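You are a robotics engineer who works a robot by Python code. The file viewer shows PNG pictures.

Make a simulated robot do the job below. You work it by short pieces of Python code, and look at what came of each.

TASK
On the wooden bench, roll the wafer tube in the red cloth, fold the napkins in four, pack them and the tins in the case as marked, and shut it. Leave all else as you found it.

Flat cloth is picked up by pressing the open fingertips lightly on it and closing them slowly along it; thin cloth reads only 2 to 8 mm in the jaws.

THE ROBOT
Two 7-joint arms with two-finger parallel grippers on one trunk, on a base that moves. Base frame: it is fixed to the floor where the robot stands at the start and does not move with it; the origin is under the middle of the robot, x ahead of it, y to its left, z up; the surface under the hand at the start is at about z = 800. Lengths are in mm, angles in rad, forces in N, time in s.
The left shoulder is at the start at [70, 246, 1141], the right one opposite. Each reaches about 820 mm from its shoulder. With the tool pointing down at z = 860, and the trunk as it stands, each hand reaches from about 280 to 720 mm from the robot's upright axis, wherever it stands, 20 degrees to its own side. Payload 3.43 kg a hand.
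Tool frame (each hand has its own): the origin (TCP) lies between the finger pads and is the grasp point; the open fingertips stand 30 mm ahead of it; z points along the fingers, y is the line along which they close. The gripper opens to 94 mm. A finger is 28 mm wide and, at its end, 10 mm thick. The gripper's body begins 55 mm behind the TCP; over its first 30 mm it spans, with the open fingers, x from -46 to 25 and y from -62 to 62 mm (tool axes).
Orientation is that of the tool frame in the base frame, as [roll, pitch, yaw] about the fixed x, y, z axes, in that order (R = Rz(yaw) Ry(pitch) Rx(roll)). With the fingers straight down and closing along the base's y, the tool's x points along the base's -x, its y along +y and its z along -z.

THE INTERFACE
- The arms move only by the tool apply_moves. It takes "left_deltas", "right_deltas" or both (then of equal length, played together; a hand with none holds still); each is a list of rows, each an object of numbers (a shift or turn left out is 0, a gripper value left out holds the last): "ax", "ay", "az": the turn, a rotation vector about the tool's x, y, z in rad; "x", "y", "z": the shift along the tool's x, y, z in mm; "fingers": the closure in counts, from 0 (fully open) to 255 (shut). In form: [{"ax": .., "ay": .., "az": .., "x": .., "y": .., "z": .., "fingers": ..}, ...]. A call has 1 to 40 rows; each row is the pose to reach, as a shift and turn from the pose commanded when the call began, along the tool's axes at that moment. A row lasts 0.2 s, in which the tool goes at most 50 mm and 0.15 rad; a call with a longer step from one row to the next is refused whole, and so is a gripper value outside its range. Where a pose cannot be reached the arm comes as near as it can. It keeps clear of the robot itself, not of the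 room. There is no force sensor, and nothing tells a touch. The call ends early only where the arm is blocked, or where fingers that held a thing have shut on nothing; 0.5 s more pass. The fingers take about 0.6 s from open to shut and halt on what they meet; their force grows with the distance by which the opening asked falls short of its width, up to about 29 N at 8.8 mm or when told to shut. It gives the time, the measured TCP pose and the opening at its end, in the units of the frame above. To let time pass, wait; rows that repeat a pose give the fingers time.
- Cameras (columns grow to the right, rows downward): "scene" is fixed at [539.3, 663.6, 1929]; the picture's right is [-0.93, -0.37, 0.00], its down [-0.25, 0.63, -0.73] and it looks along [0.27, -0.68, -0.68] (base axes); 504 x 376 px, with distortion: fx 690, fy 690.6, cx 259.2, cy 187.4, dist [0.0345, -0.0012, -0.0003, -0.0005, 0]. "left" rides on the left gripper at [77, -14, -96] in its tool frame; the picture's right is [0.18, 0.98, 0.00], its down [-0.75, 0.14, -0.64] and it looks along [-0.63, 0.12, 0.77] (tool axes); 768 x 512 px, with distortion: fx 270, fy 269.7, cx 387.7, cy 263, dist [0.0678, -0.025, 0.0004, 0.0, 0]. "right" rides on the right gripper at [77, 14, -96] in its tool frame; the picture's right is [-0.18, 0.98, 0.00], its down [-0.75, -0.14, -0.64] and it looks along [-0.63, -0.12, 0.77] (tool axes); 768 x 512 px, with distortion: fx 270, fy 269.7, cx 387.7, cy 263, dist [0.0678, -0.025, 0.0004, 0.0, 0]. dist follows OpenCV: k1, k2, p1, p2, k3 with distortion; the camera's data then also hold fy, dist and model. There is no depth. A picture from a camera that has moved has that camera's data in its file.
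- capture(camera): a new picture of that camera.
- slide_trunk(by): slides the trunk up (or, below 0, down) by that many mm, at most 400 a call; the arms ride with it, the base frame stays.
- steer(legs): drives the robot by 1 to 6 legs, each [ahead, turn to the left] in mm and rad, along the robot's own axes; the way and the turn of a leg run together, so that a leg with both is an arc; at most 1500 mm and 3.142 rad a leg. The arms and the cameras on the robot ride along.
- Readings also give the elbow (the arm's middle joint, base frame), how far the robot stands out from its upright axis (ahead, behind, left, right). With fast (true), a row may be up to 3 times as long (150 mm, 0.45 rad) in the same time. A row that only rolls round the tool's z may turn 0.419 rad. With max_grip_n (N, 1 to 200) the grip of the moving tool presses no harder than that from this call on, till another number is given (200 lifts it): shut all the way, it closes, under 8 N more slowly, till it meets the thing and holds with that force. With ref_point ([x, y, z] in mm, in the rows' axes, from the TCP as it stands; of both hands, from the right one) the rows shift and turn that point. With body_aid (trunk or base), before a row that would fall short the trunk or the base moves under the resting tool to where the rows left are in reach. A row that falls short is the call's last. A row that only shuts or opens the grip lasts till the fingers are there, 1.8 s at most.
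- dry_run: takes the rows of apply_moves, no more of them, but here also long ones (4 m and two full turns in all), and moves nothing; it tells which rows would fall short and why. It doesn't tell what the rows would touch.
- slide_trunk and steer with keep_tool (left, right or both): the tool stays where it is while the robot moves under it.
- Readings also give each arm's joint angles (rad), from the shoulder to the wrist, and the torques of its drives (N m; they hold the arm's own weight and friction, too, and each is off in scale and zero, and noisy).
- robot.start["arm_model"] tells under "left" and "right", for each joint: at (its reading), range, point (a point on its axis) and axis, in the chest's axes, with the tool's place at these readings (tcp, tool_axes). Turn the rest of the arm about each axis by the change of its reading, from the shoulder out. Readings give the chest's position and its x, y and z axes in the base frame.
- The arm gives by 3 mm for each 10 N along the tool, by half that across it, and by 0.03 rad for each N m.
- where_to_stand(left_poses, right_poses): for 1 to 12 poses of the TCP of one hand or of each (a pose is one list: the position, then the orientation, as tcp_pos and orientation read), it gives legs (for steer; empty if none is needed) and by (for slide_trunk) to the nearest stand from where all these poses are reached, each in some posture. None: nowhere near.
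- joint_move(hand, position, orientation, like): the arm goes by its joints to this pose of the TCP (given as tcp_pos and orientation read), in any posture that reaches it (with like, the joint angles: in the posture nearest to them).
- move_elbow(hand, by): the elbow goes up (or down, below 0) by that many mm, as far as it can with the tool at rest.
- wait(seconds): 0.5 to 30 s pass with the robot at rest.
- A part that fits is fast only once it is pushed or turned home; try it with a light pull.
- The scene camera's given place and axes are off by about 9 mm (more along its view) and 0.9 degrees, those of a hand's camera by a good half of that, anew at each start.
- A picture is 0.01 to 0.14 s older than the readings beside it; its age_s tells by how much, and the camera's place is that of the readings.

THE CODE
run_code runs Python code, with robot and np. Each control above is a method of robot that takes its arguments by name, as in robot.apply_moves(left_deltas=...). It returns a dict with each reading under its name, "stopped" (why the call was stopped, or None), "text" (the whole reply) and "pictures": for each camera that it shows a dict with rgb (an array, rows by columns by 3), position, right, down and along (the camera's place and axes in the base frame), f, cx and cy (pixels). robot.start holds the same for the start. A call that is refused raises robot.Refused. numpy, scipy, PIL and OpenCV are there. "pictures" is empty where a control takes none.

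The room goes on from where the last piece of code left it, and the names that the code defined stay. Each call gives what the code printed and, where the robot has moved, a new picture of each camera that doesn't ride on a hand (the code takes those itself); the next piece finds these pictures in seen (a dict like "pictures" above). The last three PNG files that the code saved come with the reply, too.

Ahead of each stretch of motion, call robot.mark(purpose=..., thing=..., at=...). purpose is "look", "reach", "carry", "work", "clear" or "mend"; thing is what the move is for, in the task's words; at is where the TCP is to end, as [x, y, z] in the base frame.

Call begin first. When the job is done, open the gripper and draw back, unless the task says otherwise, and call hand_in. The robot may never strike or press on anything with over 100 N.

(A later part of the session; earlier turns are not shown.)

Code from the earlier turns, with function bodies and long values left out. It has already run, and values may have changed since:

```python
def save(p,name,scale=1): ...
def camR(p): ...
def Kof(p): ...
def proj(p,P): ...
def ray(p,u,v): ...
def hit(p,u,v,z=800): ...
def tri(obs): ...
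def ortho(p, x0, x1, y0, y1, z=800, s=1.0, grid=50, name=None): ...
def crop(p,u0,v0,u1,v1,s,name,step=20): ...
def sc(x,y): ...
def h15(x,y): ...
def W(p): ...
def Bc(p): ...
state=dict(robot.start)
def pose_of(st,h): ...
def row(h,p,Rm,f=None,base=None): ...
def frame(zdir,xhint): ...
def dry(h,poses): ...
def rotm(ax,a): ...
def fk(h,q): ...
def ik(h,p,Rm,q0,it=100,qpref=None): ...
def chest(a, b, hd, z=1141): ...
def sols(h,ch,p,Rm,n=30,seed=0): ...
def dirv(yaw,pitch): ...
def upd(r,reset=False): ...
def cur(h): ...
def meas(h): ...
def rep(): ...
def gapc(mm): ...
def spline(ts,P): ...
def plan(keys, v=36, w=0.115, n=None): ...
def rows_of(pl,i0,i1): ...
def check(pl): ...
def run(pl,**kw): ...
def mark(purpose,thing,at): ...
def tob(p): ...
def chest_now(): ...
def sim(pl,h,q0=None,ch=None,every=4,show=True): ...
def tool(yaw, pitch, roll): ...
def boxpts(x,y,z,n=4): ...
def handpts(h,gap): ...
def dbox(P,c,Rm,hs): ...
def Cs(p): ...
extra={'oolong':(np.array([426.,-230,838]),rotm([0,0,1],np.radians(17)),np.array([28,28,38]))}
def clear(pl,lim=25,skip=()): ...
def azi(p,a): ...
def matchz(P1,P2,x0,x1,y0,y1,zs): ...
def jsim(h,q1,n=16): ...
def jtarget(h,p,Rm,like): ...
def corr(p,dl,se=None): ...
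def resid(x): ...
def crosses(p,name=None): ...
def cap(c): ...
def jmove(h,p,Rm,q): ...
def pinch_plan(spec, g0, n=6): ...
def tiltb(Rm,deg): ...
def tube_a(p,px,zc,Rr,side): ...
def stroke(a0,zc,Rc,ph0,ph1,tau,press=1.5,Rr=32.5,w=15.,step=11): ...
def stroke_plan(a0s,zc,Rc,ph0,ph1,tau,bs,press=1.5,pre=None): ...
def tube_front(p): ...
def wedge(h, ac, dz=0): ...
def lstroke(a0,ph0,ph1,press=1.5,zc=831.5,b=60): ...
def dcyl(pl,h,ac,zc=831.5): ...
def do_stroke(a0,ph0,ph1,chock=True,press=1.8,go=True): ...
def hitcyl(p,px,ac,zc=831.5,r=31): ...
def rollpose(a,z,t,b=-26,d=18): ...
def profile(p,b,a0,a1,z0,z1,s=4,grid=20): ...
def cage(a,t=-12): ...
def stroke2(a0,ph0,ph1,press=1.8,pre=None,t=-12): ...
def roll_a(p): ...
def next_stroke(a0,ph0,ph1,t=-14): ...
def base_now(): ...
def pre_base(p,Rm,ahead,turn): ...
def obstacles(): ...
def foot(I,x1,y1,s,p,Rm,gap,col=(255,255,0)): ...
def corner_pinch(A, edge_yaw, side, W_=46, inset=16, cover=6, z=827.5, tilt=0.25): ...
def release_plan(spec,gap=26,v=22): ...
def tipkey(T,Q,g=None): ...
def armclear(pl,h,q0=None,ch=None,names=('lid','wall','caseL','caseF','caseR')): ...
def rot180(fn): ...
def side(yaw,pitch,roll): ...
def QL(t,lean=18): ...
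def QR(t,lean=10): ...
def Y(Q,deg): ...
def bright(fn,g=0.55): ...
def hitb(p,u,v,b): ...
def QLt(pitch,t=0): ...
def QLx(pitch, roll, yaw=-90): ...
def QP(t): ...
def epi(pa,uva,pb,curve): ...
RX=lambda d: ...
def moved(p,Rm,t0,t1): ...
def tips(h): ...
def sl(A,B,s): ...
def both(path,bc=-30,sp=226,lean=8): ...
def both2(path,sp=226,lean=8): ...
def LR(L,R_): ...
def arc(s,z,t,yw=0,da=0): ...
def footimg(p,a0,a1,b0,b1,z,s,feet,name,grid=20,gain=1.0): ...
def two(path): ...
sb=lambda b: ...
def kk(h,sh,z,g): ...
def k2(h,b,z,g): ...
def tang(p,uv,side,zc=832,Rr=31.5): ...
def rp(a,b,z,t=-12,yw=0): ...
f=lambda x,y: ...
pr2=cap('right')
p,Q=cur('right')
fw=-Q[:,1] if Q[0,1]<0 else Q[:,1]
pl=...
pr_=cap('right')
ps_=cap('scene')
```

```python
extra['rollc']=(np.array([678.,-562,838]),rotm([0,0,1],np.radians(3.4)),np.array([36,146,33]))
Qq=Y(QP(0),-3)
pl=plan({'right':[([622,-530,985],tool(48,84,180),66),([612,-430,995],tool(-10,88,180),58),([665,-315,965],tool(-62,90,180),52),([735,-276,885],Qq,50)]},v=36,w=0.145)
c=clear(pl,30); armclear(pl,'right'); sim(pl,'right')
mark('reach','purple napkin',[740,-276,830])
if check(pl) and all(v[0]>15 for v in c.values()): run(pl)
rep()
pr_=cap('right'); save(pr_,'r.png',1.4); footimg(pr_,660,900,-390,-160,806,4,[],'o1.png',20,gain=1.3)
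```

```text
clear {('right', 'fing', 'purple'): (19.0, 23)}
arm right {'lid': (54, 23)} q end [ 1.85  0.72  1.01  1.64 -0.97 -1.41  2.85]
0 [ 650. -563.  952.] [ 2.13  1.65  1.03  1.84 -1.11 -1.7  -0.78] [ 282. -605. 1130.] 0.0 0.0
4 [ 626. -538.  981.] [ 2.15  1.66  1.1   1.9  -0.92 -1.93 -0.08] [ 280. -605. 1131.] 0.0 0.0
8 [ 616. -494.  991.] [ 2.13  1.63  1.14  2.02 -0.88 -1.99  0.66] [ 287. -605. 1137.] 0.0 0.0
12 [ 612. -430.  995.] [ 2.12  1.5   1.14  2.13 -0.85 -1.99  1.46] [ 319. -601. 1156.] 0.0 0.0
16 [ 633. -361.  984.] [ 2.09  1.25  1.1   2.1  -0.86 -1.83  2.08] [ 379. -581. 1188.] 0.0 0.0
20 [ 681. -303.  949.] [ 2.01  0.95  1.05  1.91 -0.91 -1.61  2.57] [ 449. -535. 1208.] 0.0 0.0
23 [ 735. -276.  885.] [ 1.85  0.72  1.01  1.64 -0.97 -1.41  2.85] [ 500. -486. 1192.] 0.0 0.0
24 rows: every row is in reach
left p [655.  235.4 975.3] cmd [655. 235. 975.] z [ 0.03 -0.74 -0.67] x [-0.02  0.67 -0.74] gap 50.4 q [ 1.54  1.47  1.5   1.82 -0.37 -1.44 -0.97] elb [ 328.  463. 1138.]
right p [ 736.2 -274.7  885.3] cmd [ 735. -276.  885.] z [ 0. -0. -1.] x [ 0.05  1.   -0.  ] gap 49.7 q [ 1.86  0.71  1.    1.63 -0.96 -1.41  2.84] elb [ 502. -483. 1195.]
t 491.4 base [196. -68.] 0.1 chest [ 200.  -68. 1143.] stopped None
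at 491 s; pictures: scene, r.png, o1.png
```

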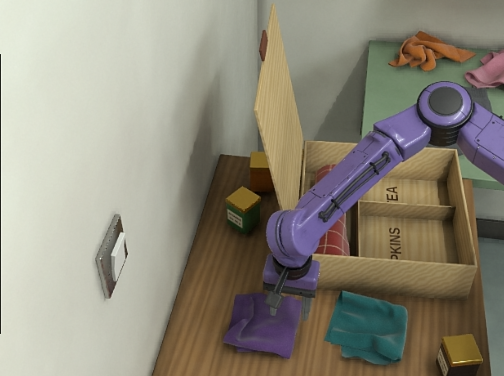

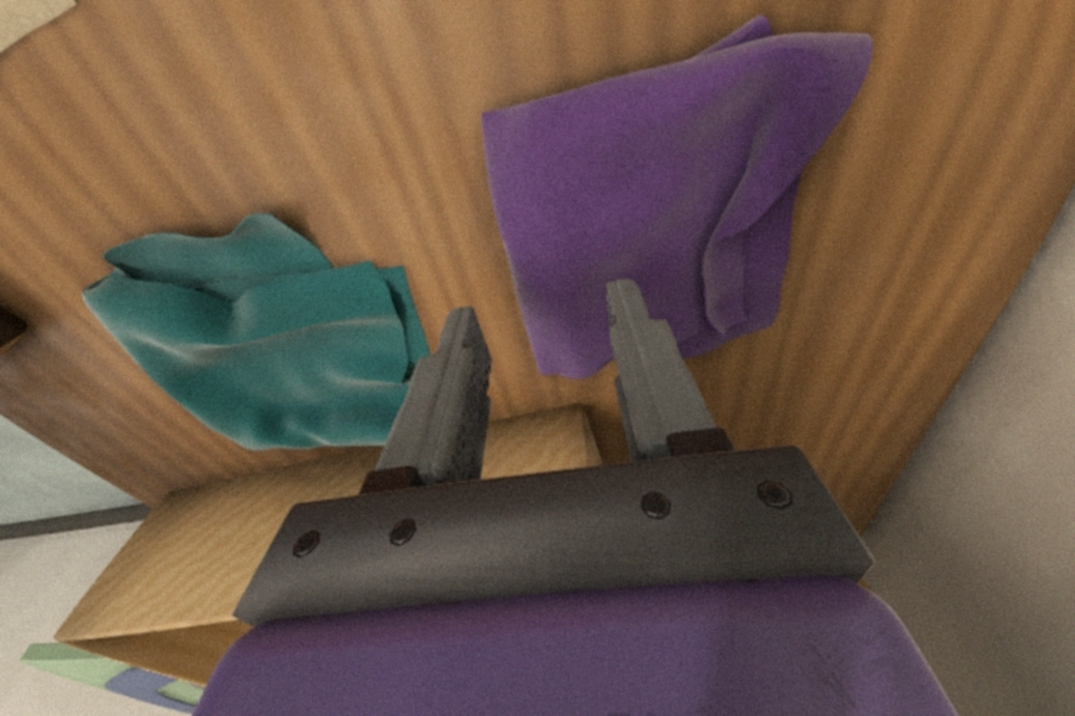

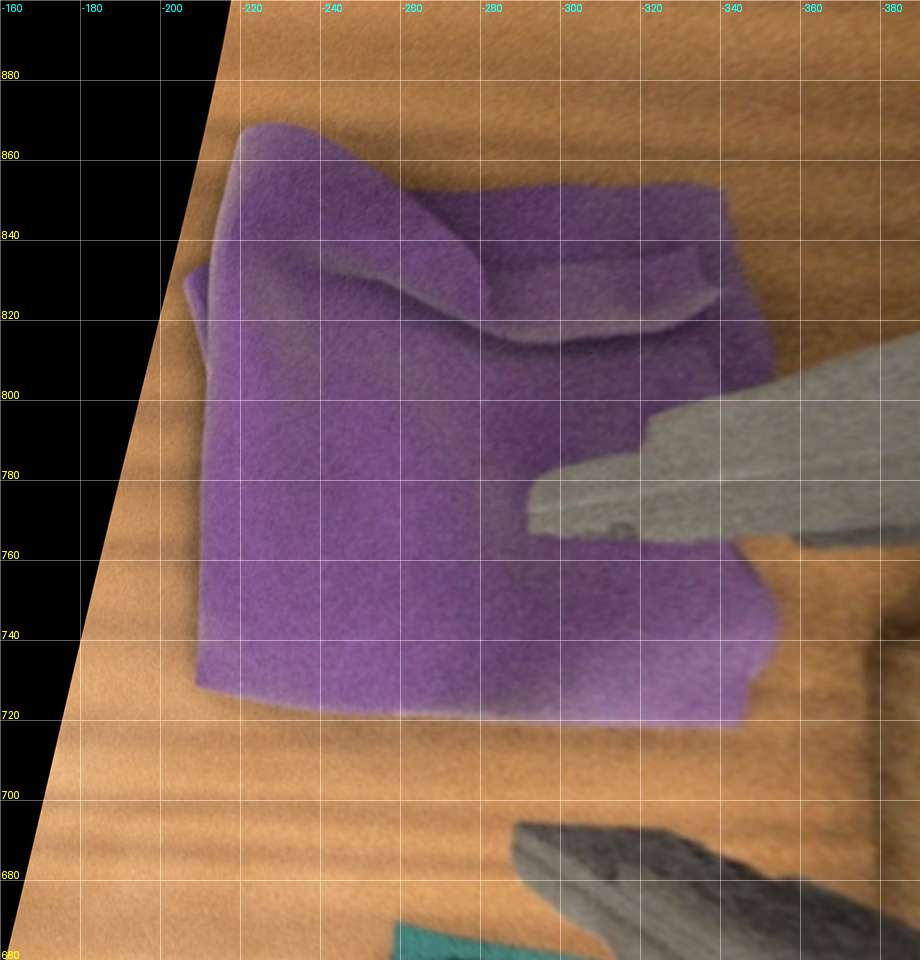

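```python
g0=44; Qq=Y(QP(-1.2),-3); dirq=np.array([np.cos(np.radians(-3)),np.sin(np.radians(-3)),0])
Pq=np.array([715.5,-275,829.5])+dirq*g0/2
pl=plan({'right':[(Pq+[0,0,14],Qq,g0),(Pq,Qq,g0)]},v=[20,7])
c=clear(pl,30,skip=('purple',))
if check(pl): run(pl)
rep()
pa=cap('right'); crop(pa,280,100,500,320,4,'ra.png'); bright('ra.png')
mark('work','purple napkin',Pq+dirq*20)
pl=pinch_plan({'right':dirq*(g0-5)/2},g0,n=6)
run({'right':pl['right'][:5]},max_grip_n=25); rep()
pr_=cap('right'); crop(pr_,280,60,540,320,3.5,'rc.png'); bright('rc.png')
```

```text
clear {('right', 'fing', 'bench'): (-1.2, 4)}
5 rows: every row is in reach
left p [654.6 235.5 975.4] cmd [655. 235. 975.] z [ 0.03 -0.74 -0.67] x [-0.02  0.67 -0.74] gap 50.4 q [ 1.54  1.47  1.5   1.82 -0.37 -1.44 -0.97] elb [ 328.  463. 1138.]
right p [ 738.6 -275.5  831.6] cmd [ 737.5 -276.2  829.5] z [ 0.02 -0.   -1.  ] x [0.05 1.   0.  ] gap 42.6 q [ 1.75  0.68  0.98  1.59 -1.09 -1.27  2.82] elb [ 511. -477. 1170.]
t 493.2 base [196. -68.] 0.1 chest [ 199.  -68. 1142.] stopped None
left p [654.5 235.7 975.5] cmd [655. 235. 975.] z [ 0.03 -0.74 -0.67] x [-0.02  0.67 -0.74] gap 50.4 q [ 1.54  1.47  1.5   1.82 -0.37 -1.44 -0.97] elb [ 328.  463. 1138.]
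right p [ 749.2 -275.6  831.9] cmd [ 749.3 -276.8  829.5] z [ 0.03 -0.   -1.  ] x [0.05 1.   0.  ] gap 19.4 q [ 1.74  0.66  0.98  1.54 -1.07 -1.28  2.79] elb [ 514. -471. 1168.]
t 494.6 base [196. -68.] 0.1 chest [ 199.  -68. 1142.] stopped None
at 495 s; pictures: scene, ra.png, rc.png
```

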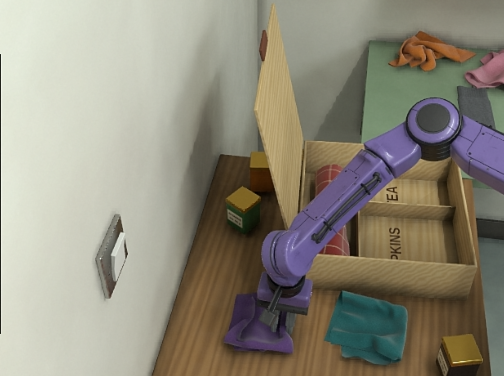

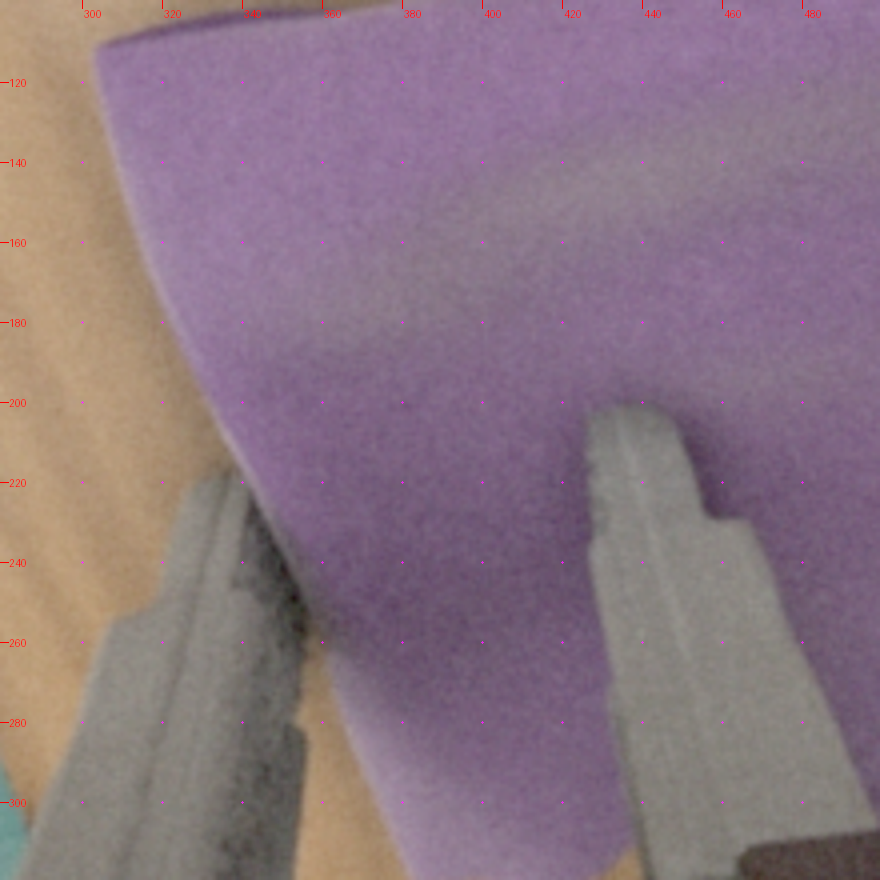

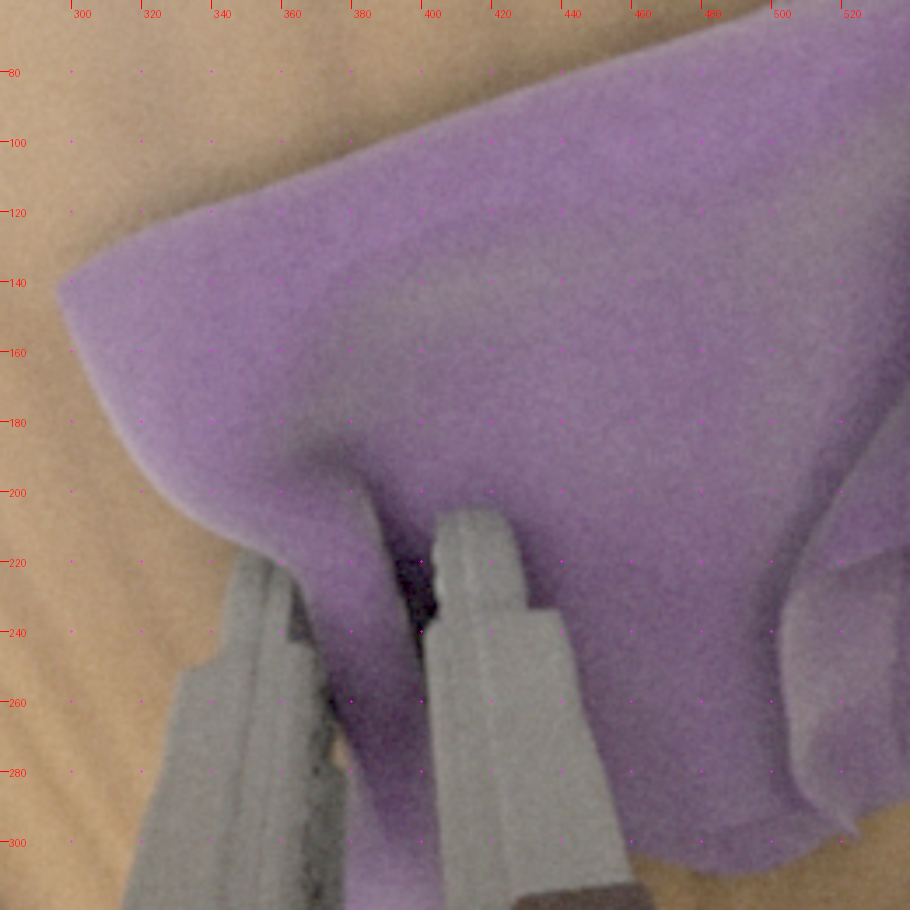

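```python
run({'right':pl['right'][5:]},max_grip_n=25); rep()
p,Q=cur('right')
pl=plan({'right':[(p+[3,0,28],Q,None),(p+[14,4,85],Q,None),(p+[8,10,145],Q,None)]},v=[12,22,22])
c=clear(pl,40,skip=('purple',)); armclear(pl,'right')
mark('carry','purple napkin',[495,-505,845])
if check(pl): run(pl)
rep()
pr_=cap('right'); ps_=cap('scene'); crop(pr_,240,20,560,320,3,'rc.png'); bright('rc.png'); crop(ps_,200,240,360,376,6,'sc.png')
```

```text
left p [654.6 235.7 975.5] cmd [655. 235. 975.] z [ 0.03 -0.74 -0.67] x [-0.02  0.67 -0.74] gap 50.4 q [ 1.54  1.47  1.5   1.82 -0.37 -1.44 -0.97] elb [ 328.  463. 1138.]
right p [ 757.2 -276.2  832. ] cmd [ 756.9 -277.2  829.5] z [ 0.02 -0.   -1.  ] x [ 0.05  1.   -0.  ] gap 3.2 q [ 1.74  0.64  0.99  1.49 -1.04 -1.29  2.76] elb [ 518. -465. 1167.]
t 495.5 base [196. -68.] 0.1 chest [ 199.  -68. 1142.] stopped None
clear {('right', 'fing', 'bench'): (5.4, 0)}
arm right {'lid': (37, 0)} q end [ 1.99  0.65  1.05  1.52 -0.76 -1.59  2.84]
9 rows: every row is in reach
left p [655.2 235.3 975.3] cmd [655. 235. 975.] z [ 0.03 -0.74 -0.67] x [-0.02  0.67 -0.74] gap 50.4 q [ 1.54  1.47  1.5   1.82 -0.36 -1.44 -0.97] elb [ 328.  463. 1138.]
right p [ 765.8 -266.7  974.6] cmd [ 764.9 -267.2  974.5] z [ 0.02 -0.   -1.  ] x [ 0.05  1.   -0.  ] gap 3.2 q [ 1.99  0.65  1.06  1.52 -0.76 -1.6   2.85] elb [ 501. -469. 1228.]
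t 497.9 base [196. -68.] 0.1 chest [ 200.  -68. 1142.] stopped None
at 498 s; pictures: scene, rc.png, sc.png
```

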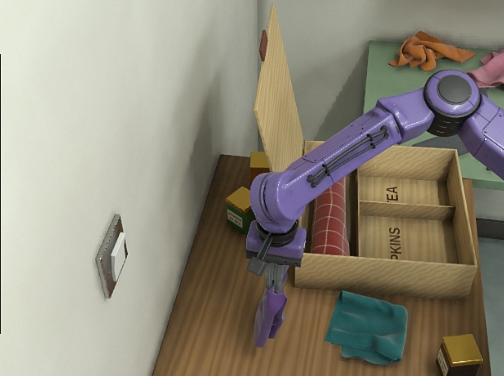

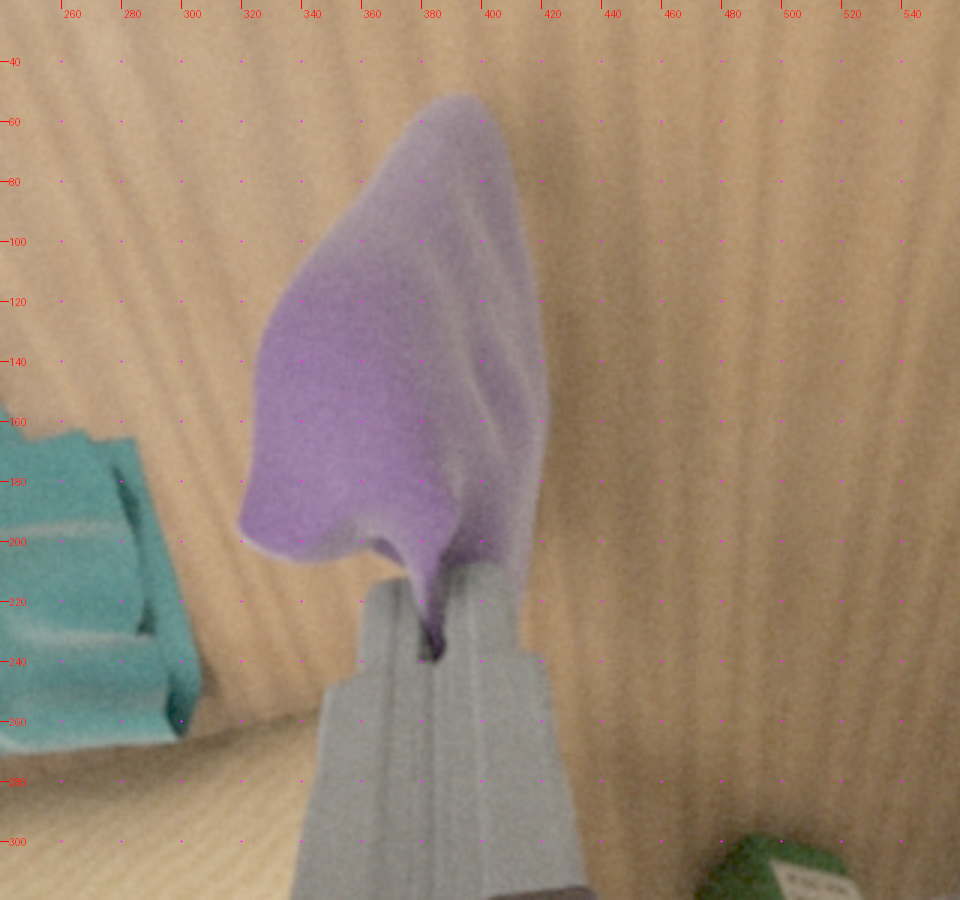

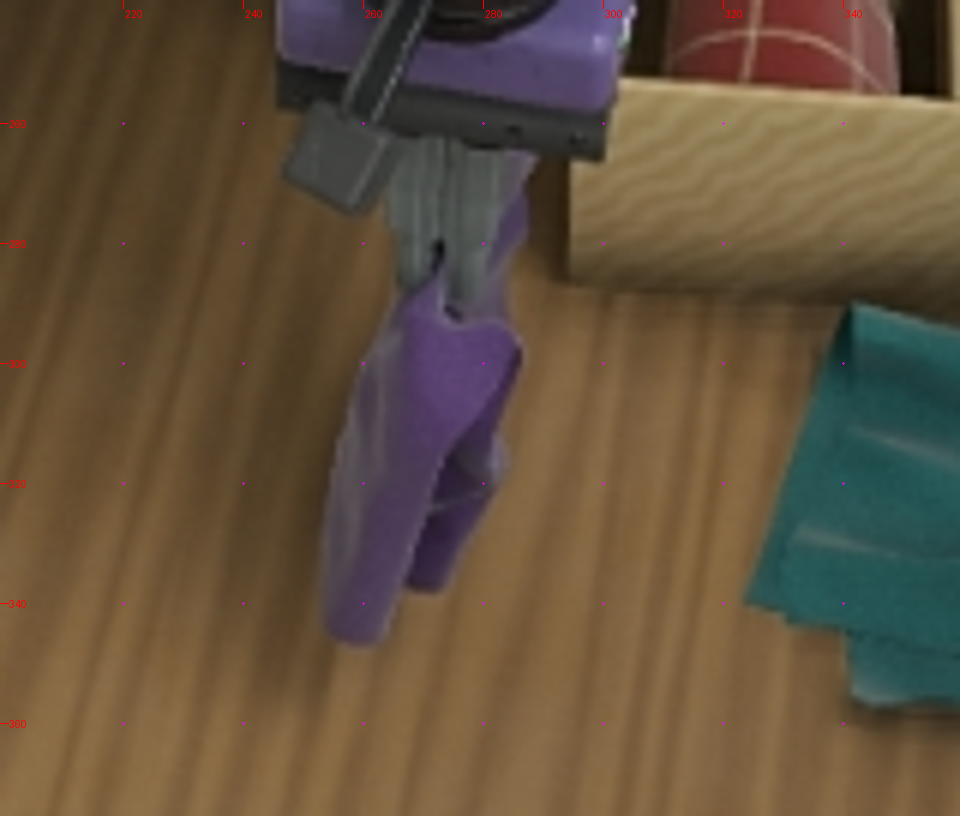

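```python
del extra['purple']
def qk(a,b,z,t=0,yw=3,g=None): return tipkey([a,b,z],Y(QP(t),yw),g)
pl=plan({'right':[qk(715,-275,1020,0,-2),qk(620,-360,1052,0,0),qk(580,-470,1045,0,2),qk(590,-503,985),qk(596,-503,935)]},v=[28,32,32,26,20])
c=clear(pl,40); armclear(pl,'right')
if check(pl) and all(v[0]>15 for v in c.values()): run(pl)
rep()
pr_=cap('right'); ps_=cap('scene'); save(pr_,'r.png',1.4); crop(ps_,290,120,490,300,5,'sc.png')
```

```text
clear {}
arm right {'lid': (63, 0)} q end [ 2.8   1.77  0.48  2.05 -0.89 -2.22  2.69]
19 rows: right hand would fall short: row 13 (row 13: joint 1, 7 at its end (1 is at the shoulder); short by 10.0 mm and 0.0 rad; another posture of the arm reaches the last pose; with body_aid the robot looks for a place from which the rows are in reach)
left p [655.2 235.3 975.3] cmd [655. 235. 975.] z [ 0.03 -0.74 -0.67] x [-0.02  0.67 -0.74] gap 50.4 q [ 1.54  1.47  1.5   1.82 -0.36 -1.44 -0.97] elb [ 328.  463. 1138.]
right p [ 765.8 -266.7  974.6] cmd [ 764.9 -267.2  974.5] z [ 0.02 -0.   -1.  ] x [ 0.05  1.   -0.  ] gap 3.2 q [ 1.99  0.65  1.06  1.52 -0.76 -1.6   2.85] elb [ 501. -469. 1228.]
t 497.9 base [196. -68.] 0.1 chest [ 200.  -68. 1142.] stopped None
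at 499 s; pictures: scene, r.png, sc.png
```

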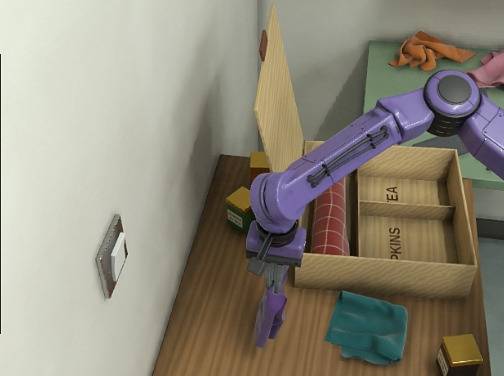

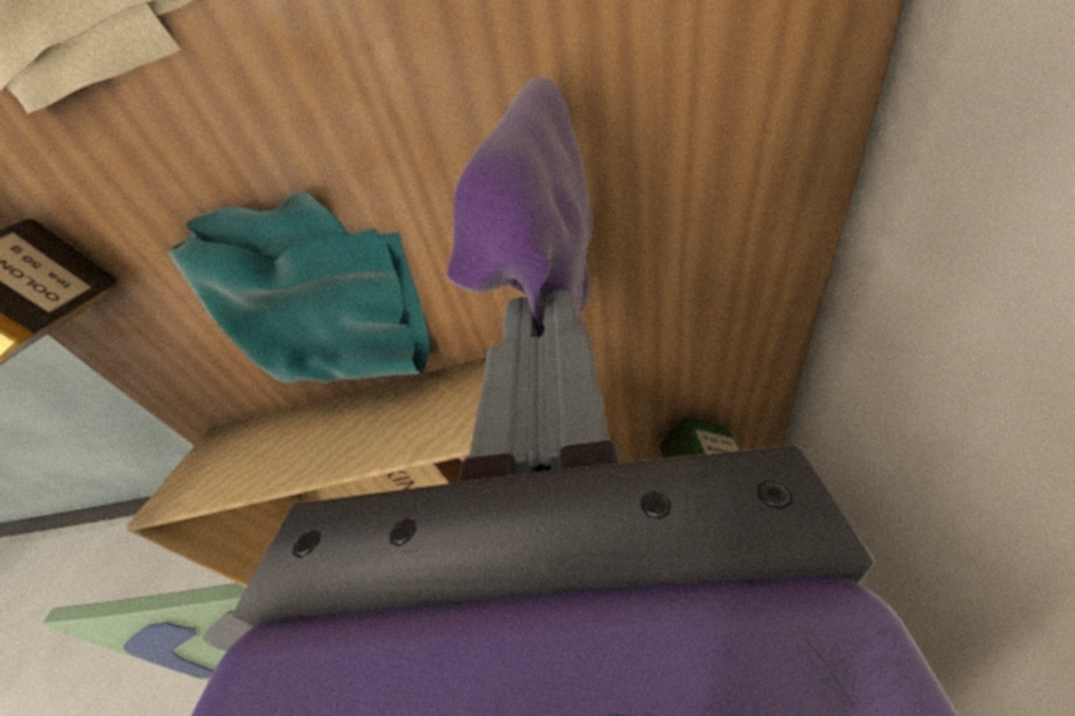

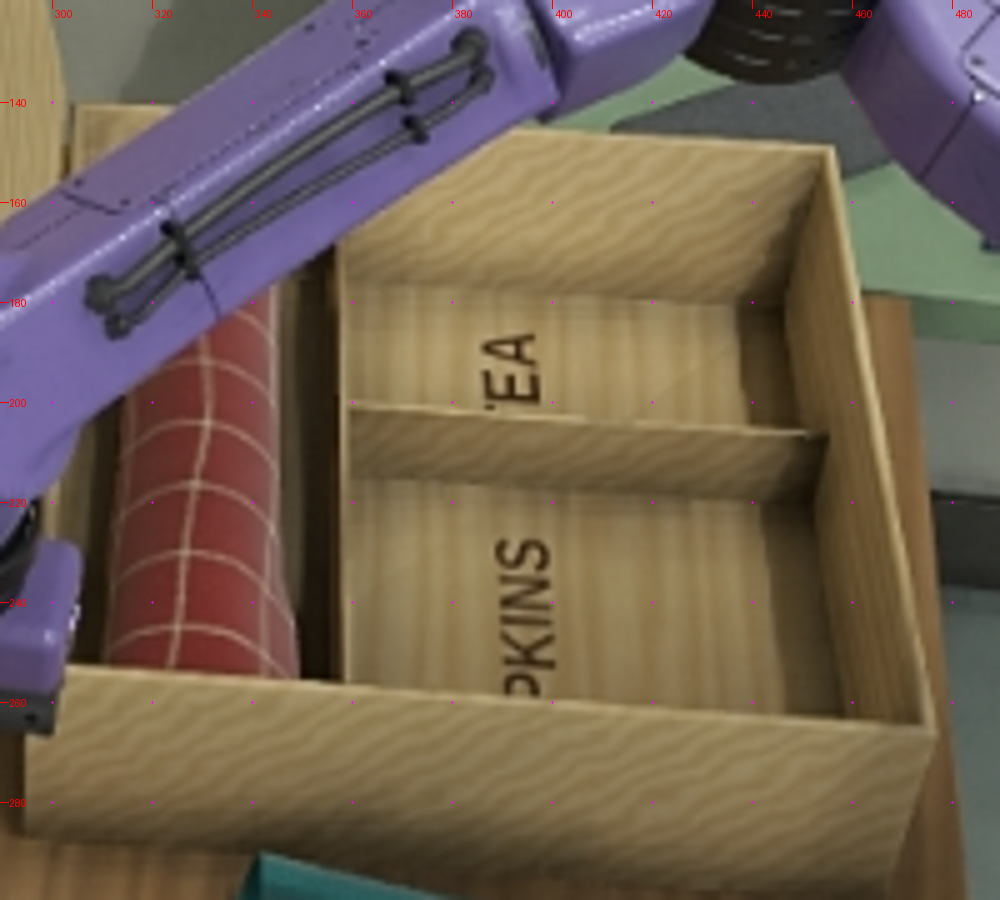

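```python
ks=[qk(718,-275,1018,0,6),qk(635,-360,1048,0,18),qk(595,-470,1040,0,16),qk(594,-503,985,0,7),qk(596,-503,935)]
pl=plan({'right':ks+[qk(575,-503,890),qk(540,-503,860),qk(508,-503,830),qk(490,-503,812),qk(470,-503,812),qk(470,-503,900)]},v=30)
check(pl); clear(pl,30)
pl=plan({'right':ks},v=[28,32,32,26,20])
c=clear(pl,40); armclear(pl,'right')
if check(pl) and all(v[0]>15 for v in c.values()): run(pl)
rep()
pr_=cap('right'); ps_=cap('scene'); save(pr_,'r.png',1.4); crop(ps_,290,120,490,300,5,'sc.png')
```

```text
28 rows: every row is in reach
clear {('right', 'fing', 'bench'): (12.0, 23), ('right', 'body', 'caseF'): (2.3, 24), ('right', 'cam', 'caseL'): (20.1, 24)}
clear {}
arm right {'lid': (62, 0)} q end [ 2.39  1.69  0.84  2.05 -0.91 -2.07  2.62]
18 rows: every row is in reach
left p [655.  235.4 975.4] cmd [655. 235. 975.] z [ 0.03 -0.74 -0.67] x [-0.02  0.67 -0.74] gap 50.4 q [ 1.54  1.47  1.5   1.82 -0.37 -1.44 -0.97] elb [ 328.  463. 1138.]
right p [ 596.6 -502.1  965.3] cmd [ 596. -503.  965.] z [-0. -0. -1.] x [-0.05  1.   -0.  ] gap 3.2 q [ 2.48  1.69  0.75  2.05 -0.91 -2.09  2.63] elb [ 279. -604. 1117.]
t 503.6 base [196. -68.] 0.1 chest [ 200.  -68. 1142.] stopped None
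at 504 s; pictures: scene, r.png, sc.png
```

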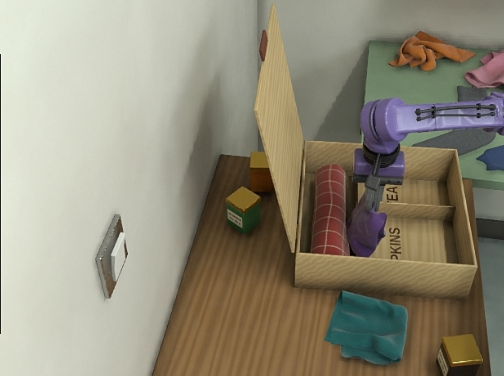

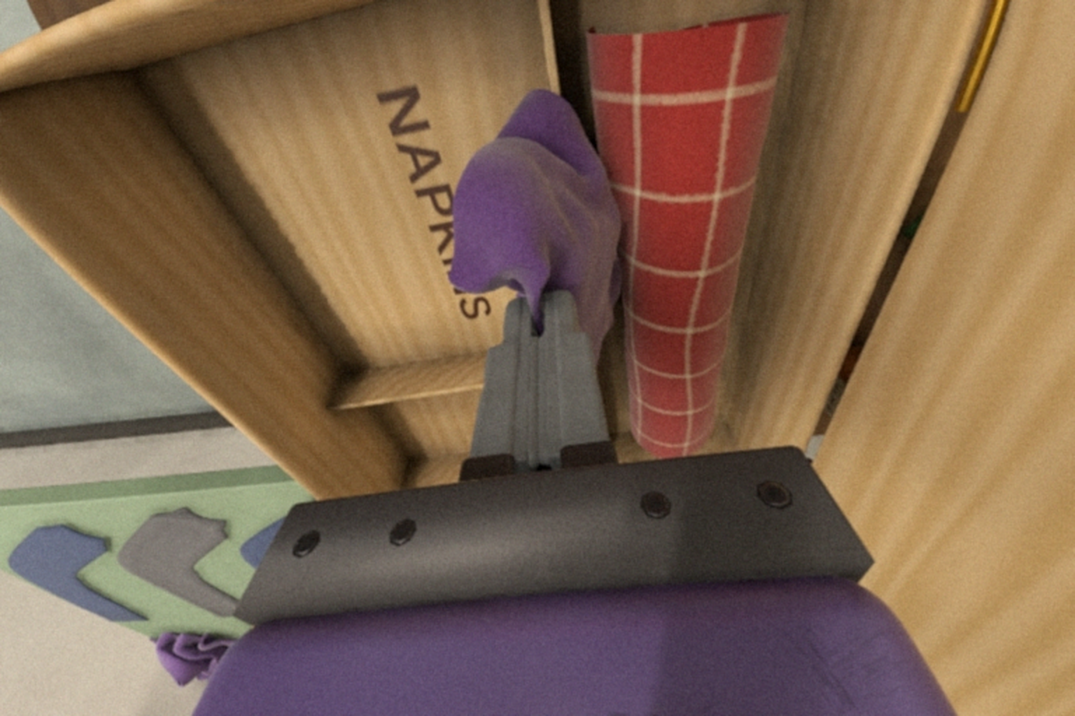

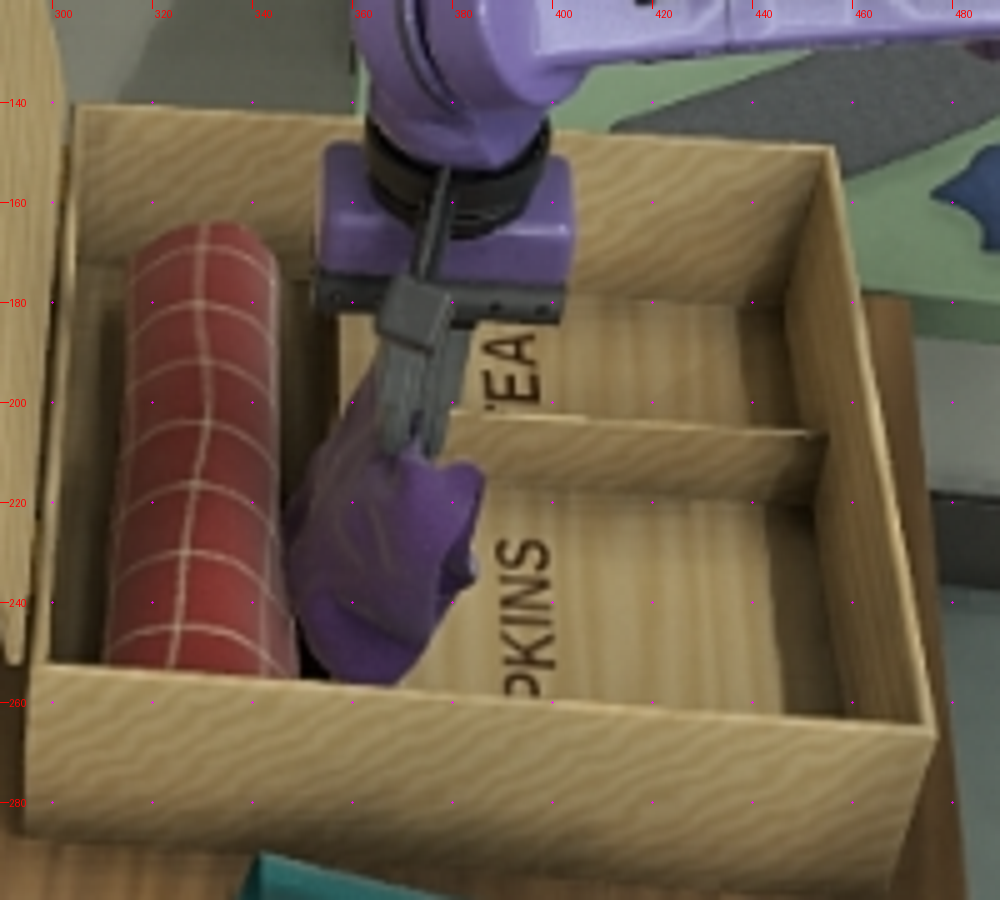

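```python
pl=plan({'right':[qk(578,-503,948),qk(560,-503,940)]},v=12)
if check(pl): run(pl)
rep()
pr_=cap('right'); ps_=cap('scene'); crop(pr_,260,20,520,300,3.3,'rc.png'); bright('rc.png'); crop(ps_,320,160,450,280,7,'sc.png')
```

```text
4 rows: every row is in reach
left p [655.3 235.3 975.2] cmd [655. 235. 975.] z [ 0.03 -0.74 -0.67] x [-0.02  0.67 -0.74] gap 50.4 q [ 1.54  1.47  1.5   1.82 -0.37 -1.44 -0.97] elb [ 328.  463. 1138.]
right p [ 561.1 -502.6  970.2] cmd [ 560. -503.  970.] z [-0. -0. -1.] x [-0.05  1.   -0.  ] gap 3.2 q [ 2.44  1.85  0.86  2.17 -0.85 -2.28  2.73] elb [ 249. -598. 1085.]
t 506.1 base [196. -68.] 0.1 chest [ 200.  -68. 1142.] stopped None
at 506 s; pictures: scene, rc.png, sc.png
```

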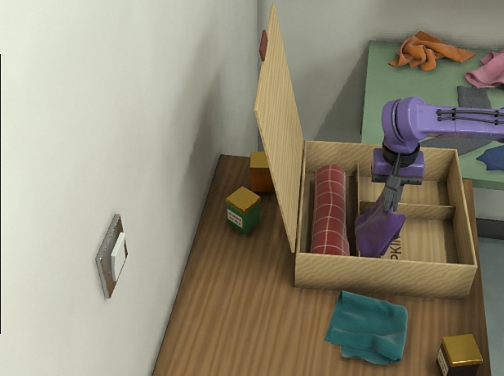

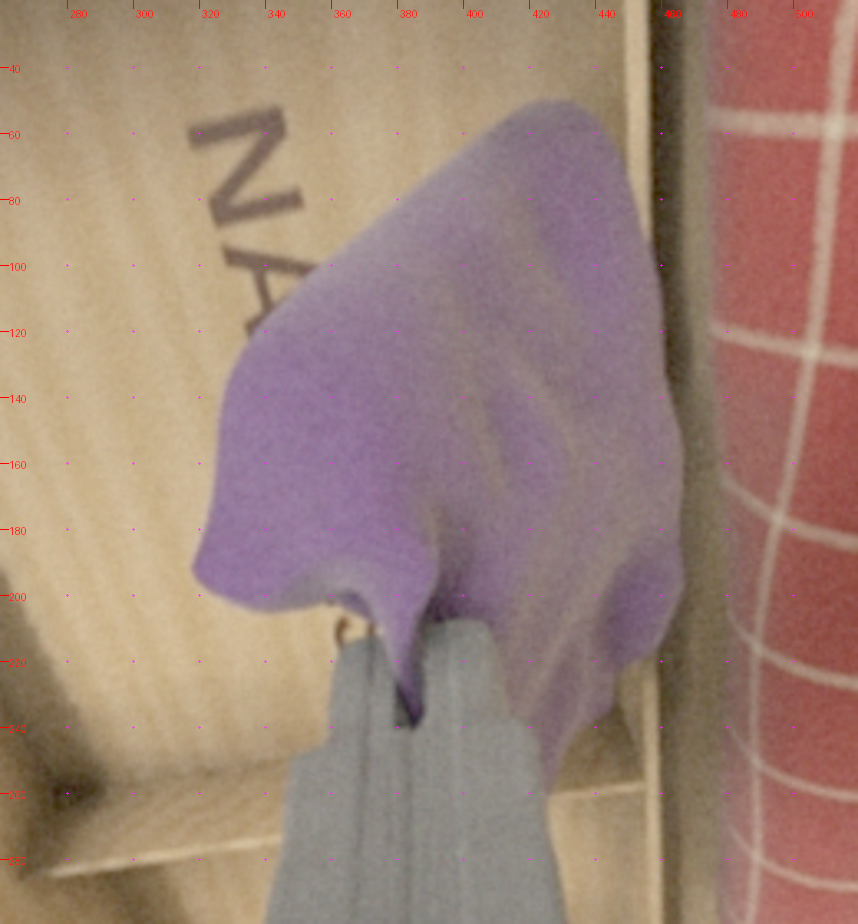

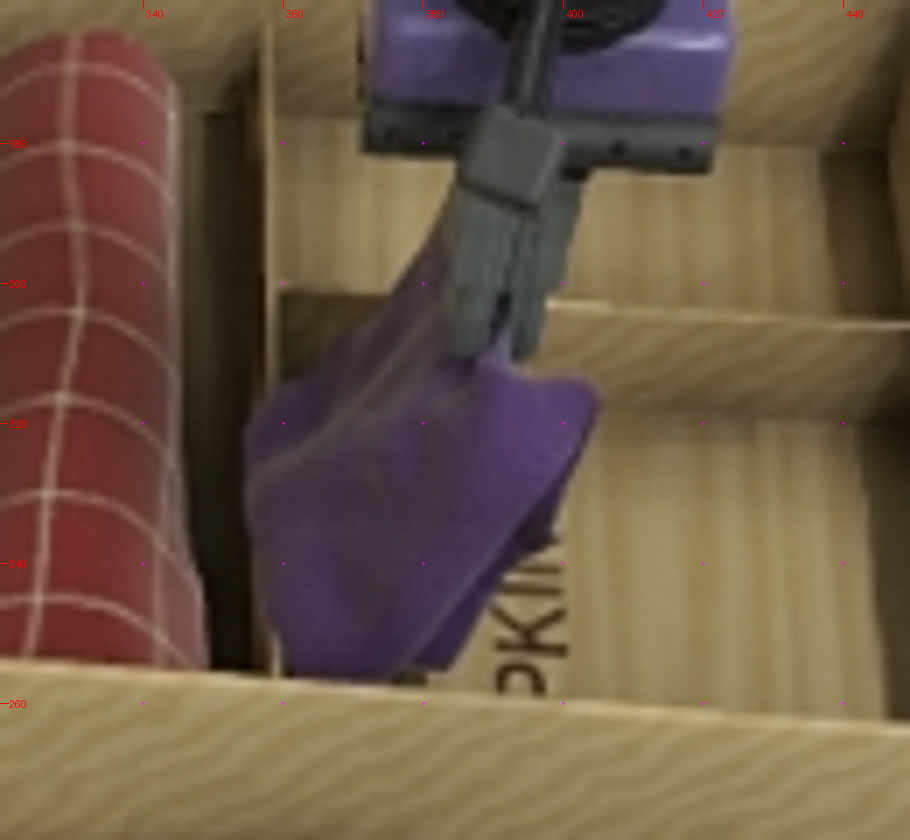

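```python
pl=plan({'right':[qk(556,-503,968)]},v=12)
if check(pl): run(pl)
rep()
pr_=cap('right'); ps_=cap('scene'); crop(pr_,260,20,520,300,3.3,'rc.png'); bright('rc.png'); crop(ps_,320,160,450,280,7,'sc.png'); bright('sc.png')
```

```text
3 rows: every row is in reach
left p [655.1 235.4 975.3] cmd [655. 235. 975.] z [ 0.03 -0.74 -0.67] x [-0.02  0.67 -0.74] gap 50.4 q [ 1.54  1.47  1.5   1.82 -0.37 -1.44 -0.97] elb [ 328.  463. 1138.]
right p [ 557.2 -502.   998.3] cmd [ 556. -503.  998.] z [-0. -0. -1.] x [-0.05  1.   -0.  ] gap 3.2 q [ 2.42  1.83  0.96  2.17 -0.72 -2.37  2.81] elb [ 250. -601. 1093.]
t 508.7 base [196. -68.] 0.1 chest [ 200.  -68. 1142.] stopped None
at 509 s; pictures: scene, rc.png, sc.png
```

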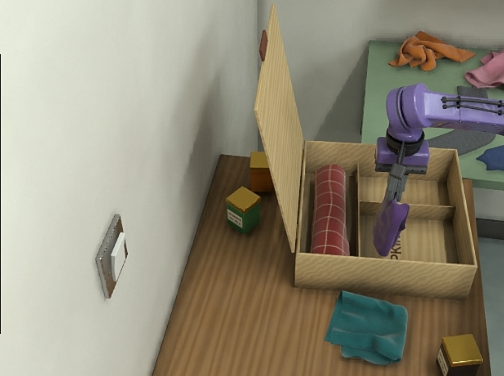

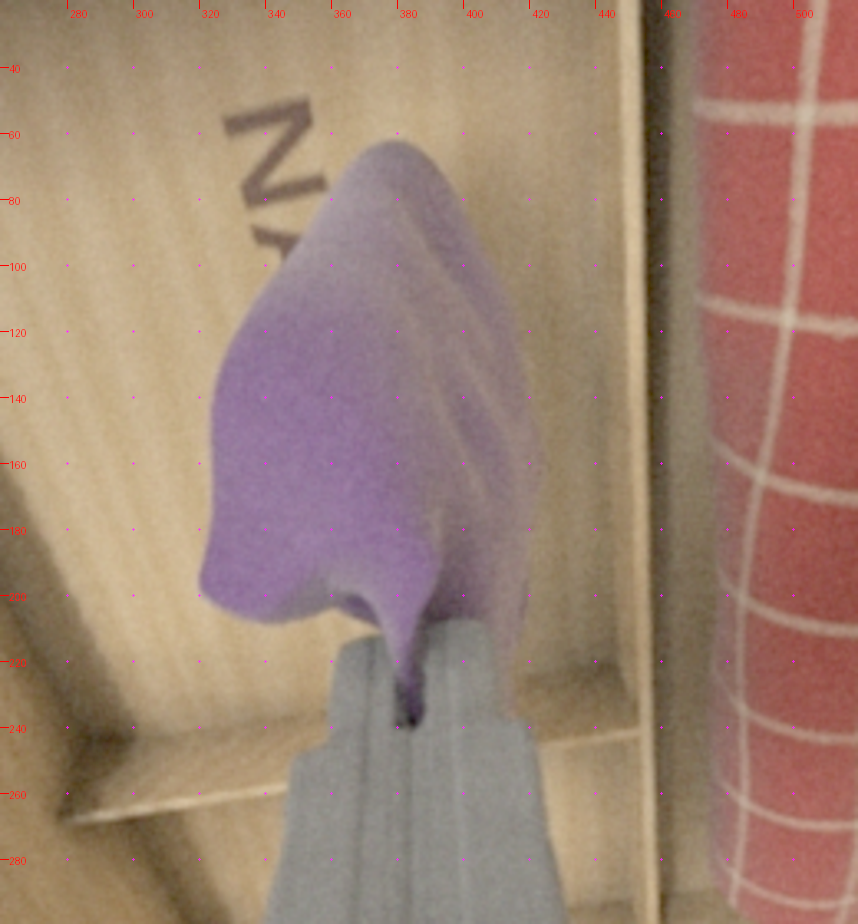

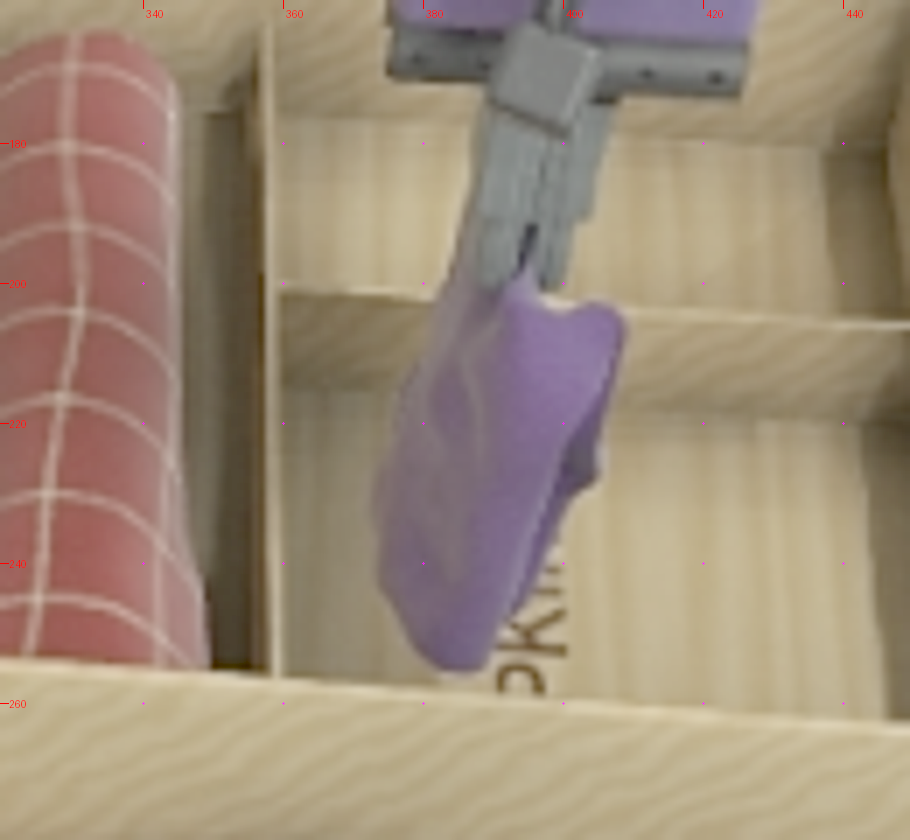

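```python
print(tri([(pr_,379,62),(ps_,386,255.5)]))
pl=plan({'right':[qk(573,-503,946),qk(566,-503,922),qk(546,-503,893),qk(519,-503,862,2),qk(497,-503,834,4),qk(486,-503,816,5)]},v=[16,14,16,18,16,10])
c=clear(pl,30)
if check(pl) and all(v[0]>8 for v in c.values()): run(pl)
rep()
pr_=cap('right'); ps_=cap('scene'); save(pr_,'r.png',1.4); crop(ps_,340,160,480,280,7,'sc.png'); bright('sc.png')
```

```text
(array([ 559.13, -435.38,  871.22]), [2.5, 2.5])
clear {('right', 'fing', 'bench'): (15.1, 15), ('right', 'body', 'caseF'): (26.1, 15), ('right', 'cam', 'caseL'): (19.9, 15)}
16 rows: every row is in reach
left p [655.  235.4 975.4] cmd [655. 235. 975.] z [ 0.03 -0.74 -0.67] x [-0.02  0.67 -0.74] gap 50.4 q [ 1.54  1.47  1.5   1.82 -0.37 -1.44 -0.97] elb [ 328.  463. 1138.]
right p [ 489.7 -502.2  846.1] cmd [ 488.6 -502.9  845.9] z [-0.09 -0.01 -1.  ] x [-0.05  1.   -0.  ] gap 3.2 q [ 2.28  2.16  0.69  2.27 -1.28 -2.11  2.52] elb [ 176. -566. 1031.]
t 513.5 base [196. -68.] 0.1 chest [ 200.  -68. 1142.] stopped None
at 514 s; pictures: scene, r.png, sc.png
```

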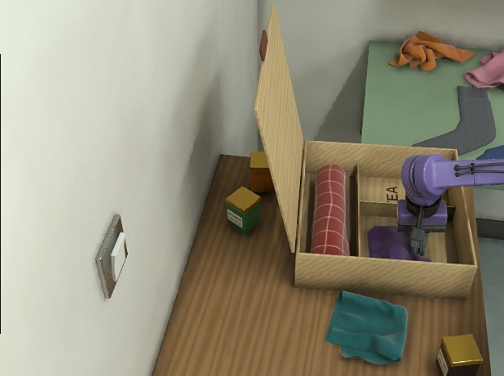

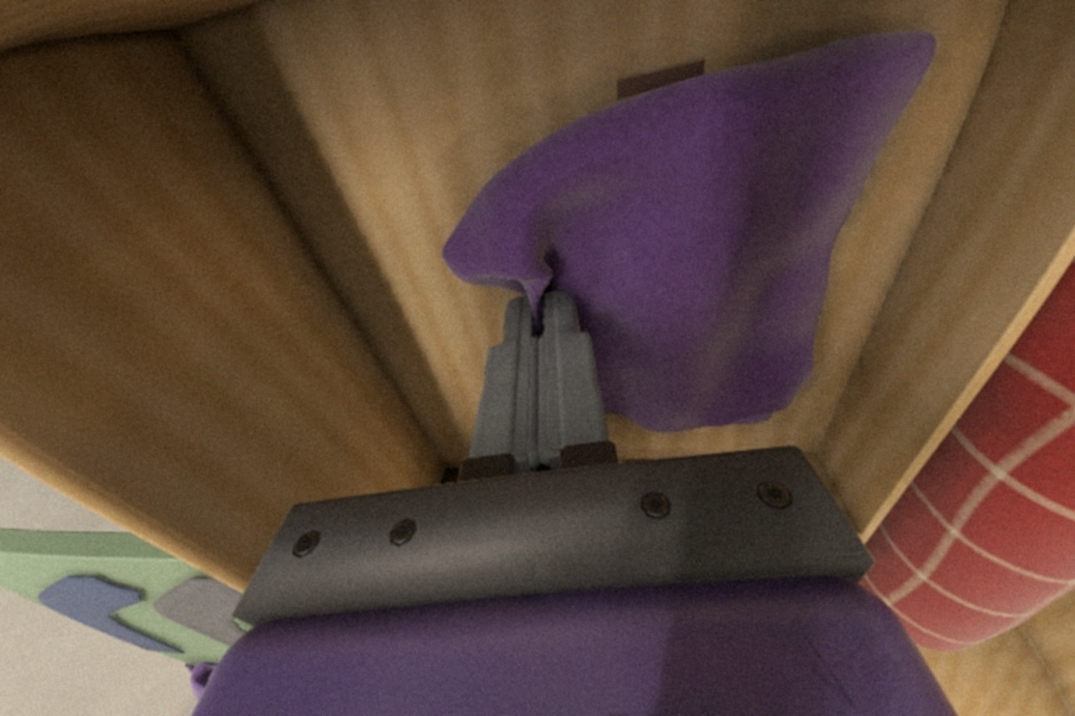

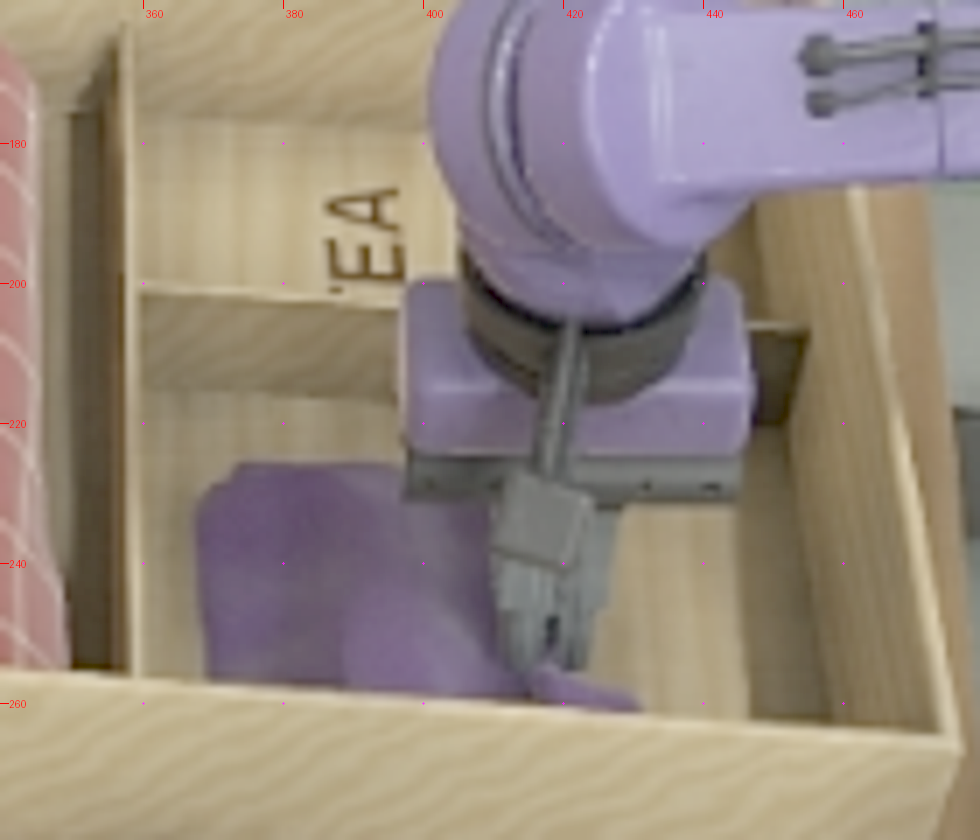

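```python
pl=plan({'right':[qk(485,-503,810,5),qk(470,-504,809,5,g=36),qk(470,-504,822,5,g=36),qk(482,-503,880,3,g=38),qk(505,-495,935,0,g=42)]},v=[6,4,8,24,26],n=[1,5,0,0,0])
c=clear(pl,30)
mark('clear','purple napkin',pl['right'][-1][0])
if check(pl) and all(v[0]>5 for v in c.values()): run(pl)
rep()
pr_=cap('right'); ps_=cap('scene'); save(pr_,'r.png',1.4); footimg(pr_,390,630,-620,-380,812,4,[],'o1.png',20,gain=1.5)
```

```text
clear {('right', 'fing', 'bench'): (6.6, 6), ('right', 'body', 'caseF'): (9.9, 6), ('right', 'cam', 'caseL'): (13.0, 6)}
15 rows: every row is in reach
left p [655.  235.4 975.3] cmd [655. 235. 975.] z [ 0.03 -0.74 -0.67] x [-0.02  0.67 -0.74] gap 50.4 q [ 1.54  1.47  1.5   1.82 -0.37 -1.44 -0.97] elb [ 328.  463. 1138.]
right p [ 505.9 -494.5  965.4] cmd [ 505. -495.  965.] z [ 0.  0. -1.] x [-0.05  1.    0.  ] gap 41.6 q [ 2.19  2.03  1.12  2.36 -0.82 -2.32  2.75] elb [ 193. -585. 1071.]
t 517.2 base [196. -68.] 0.1 chest [ 200.  -68. 1142.] stopped None
at 517 s; pictures: scene, r.png, o1.png
```

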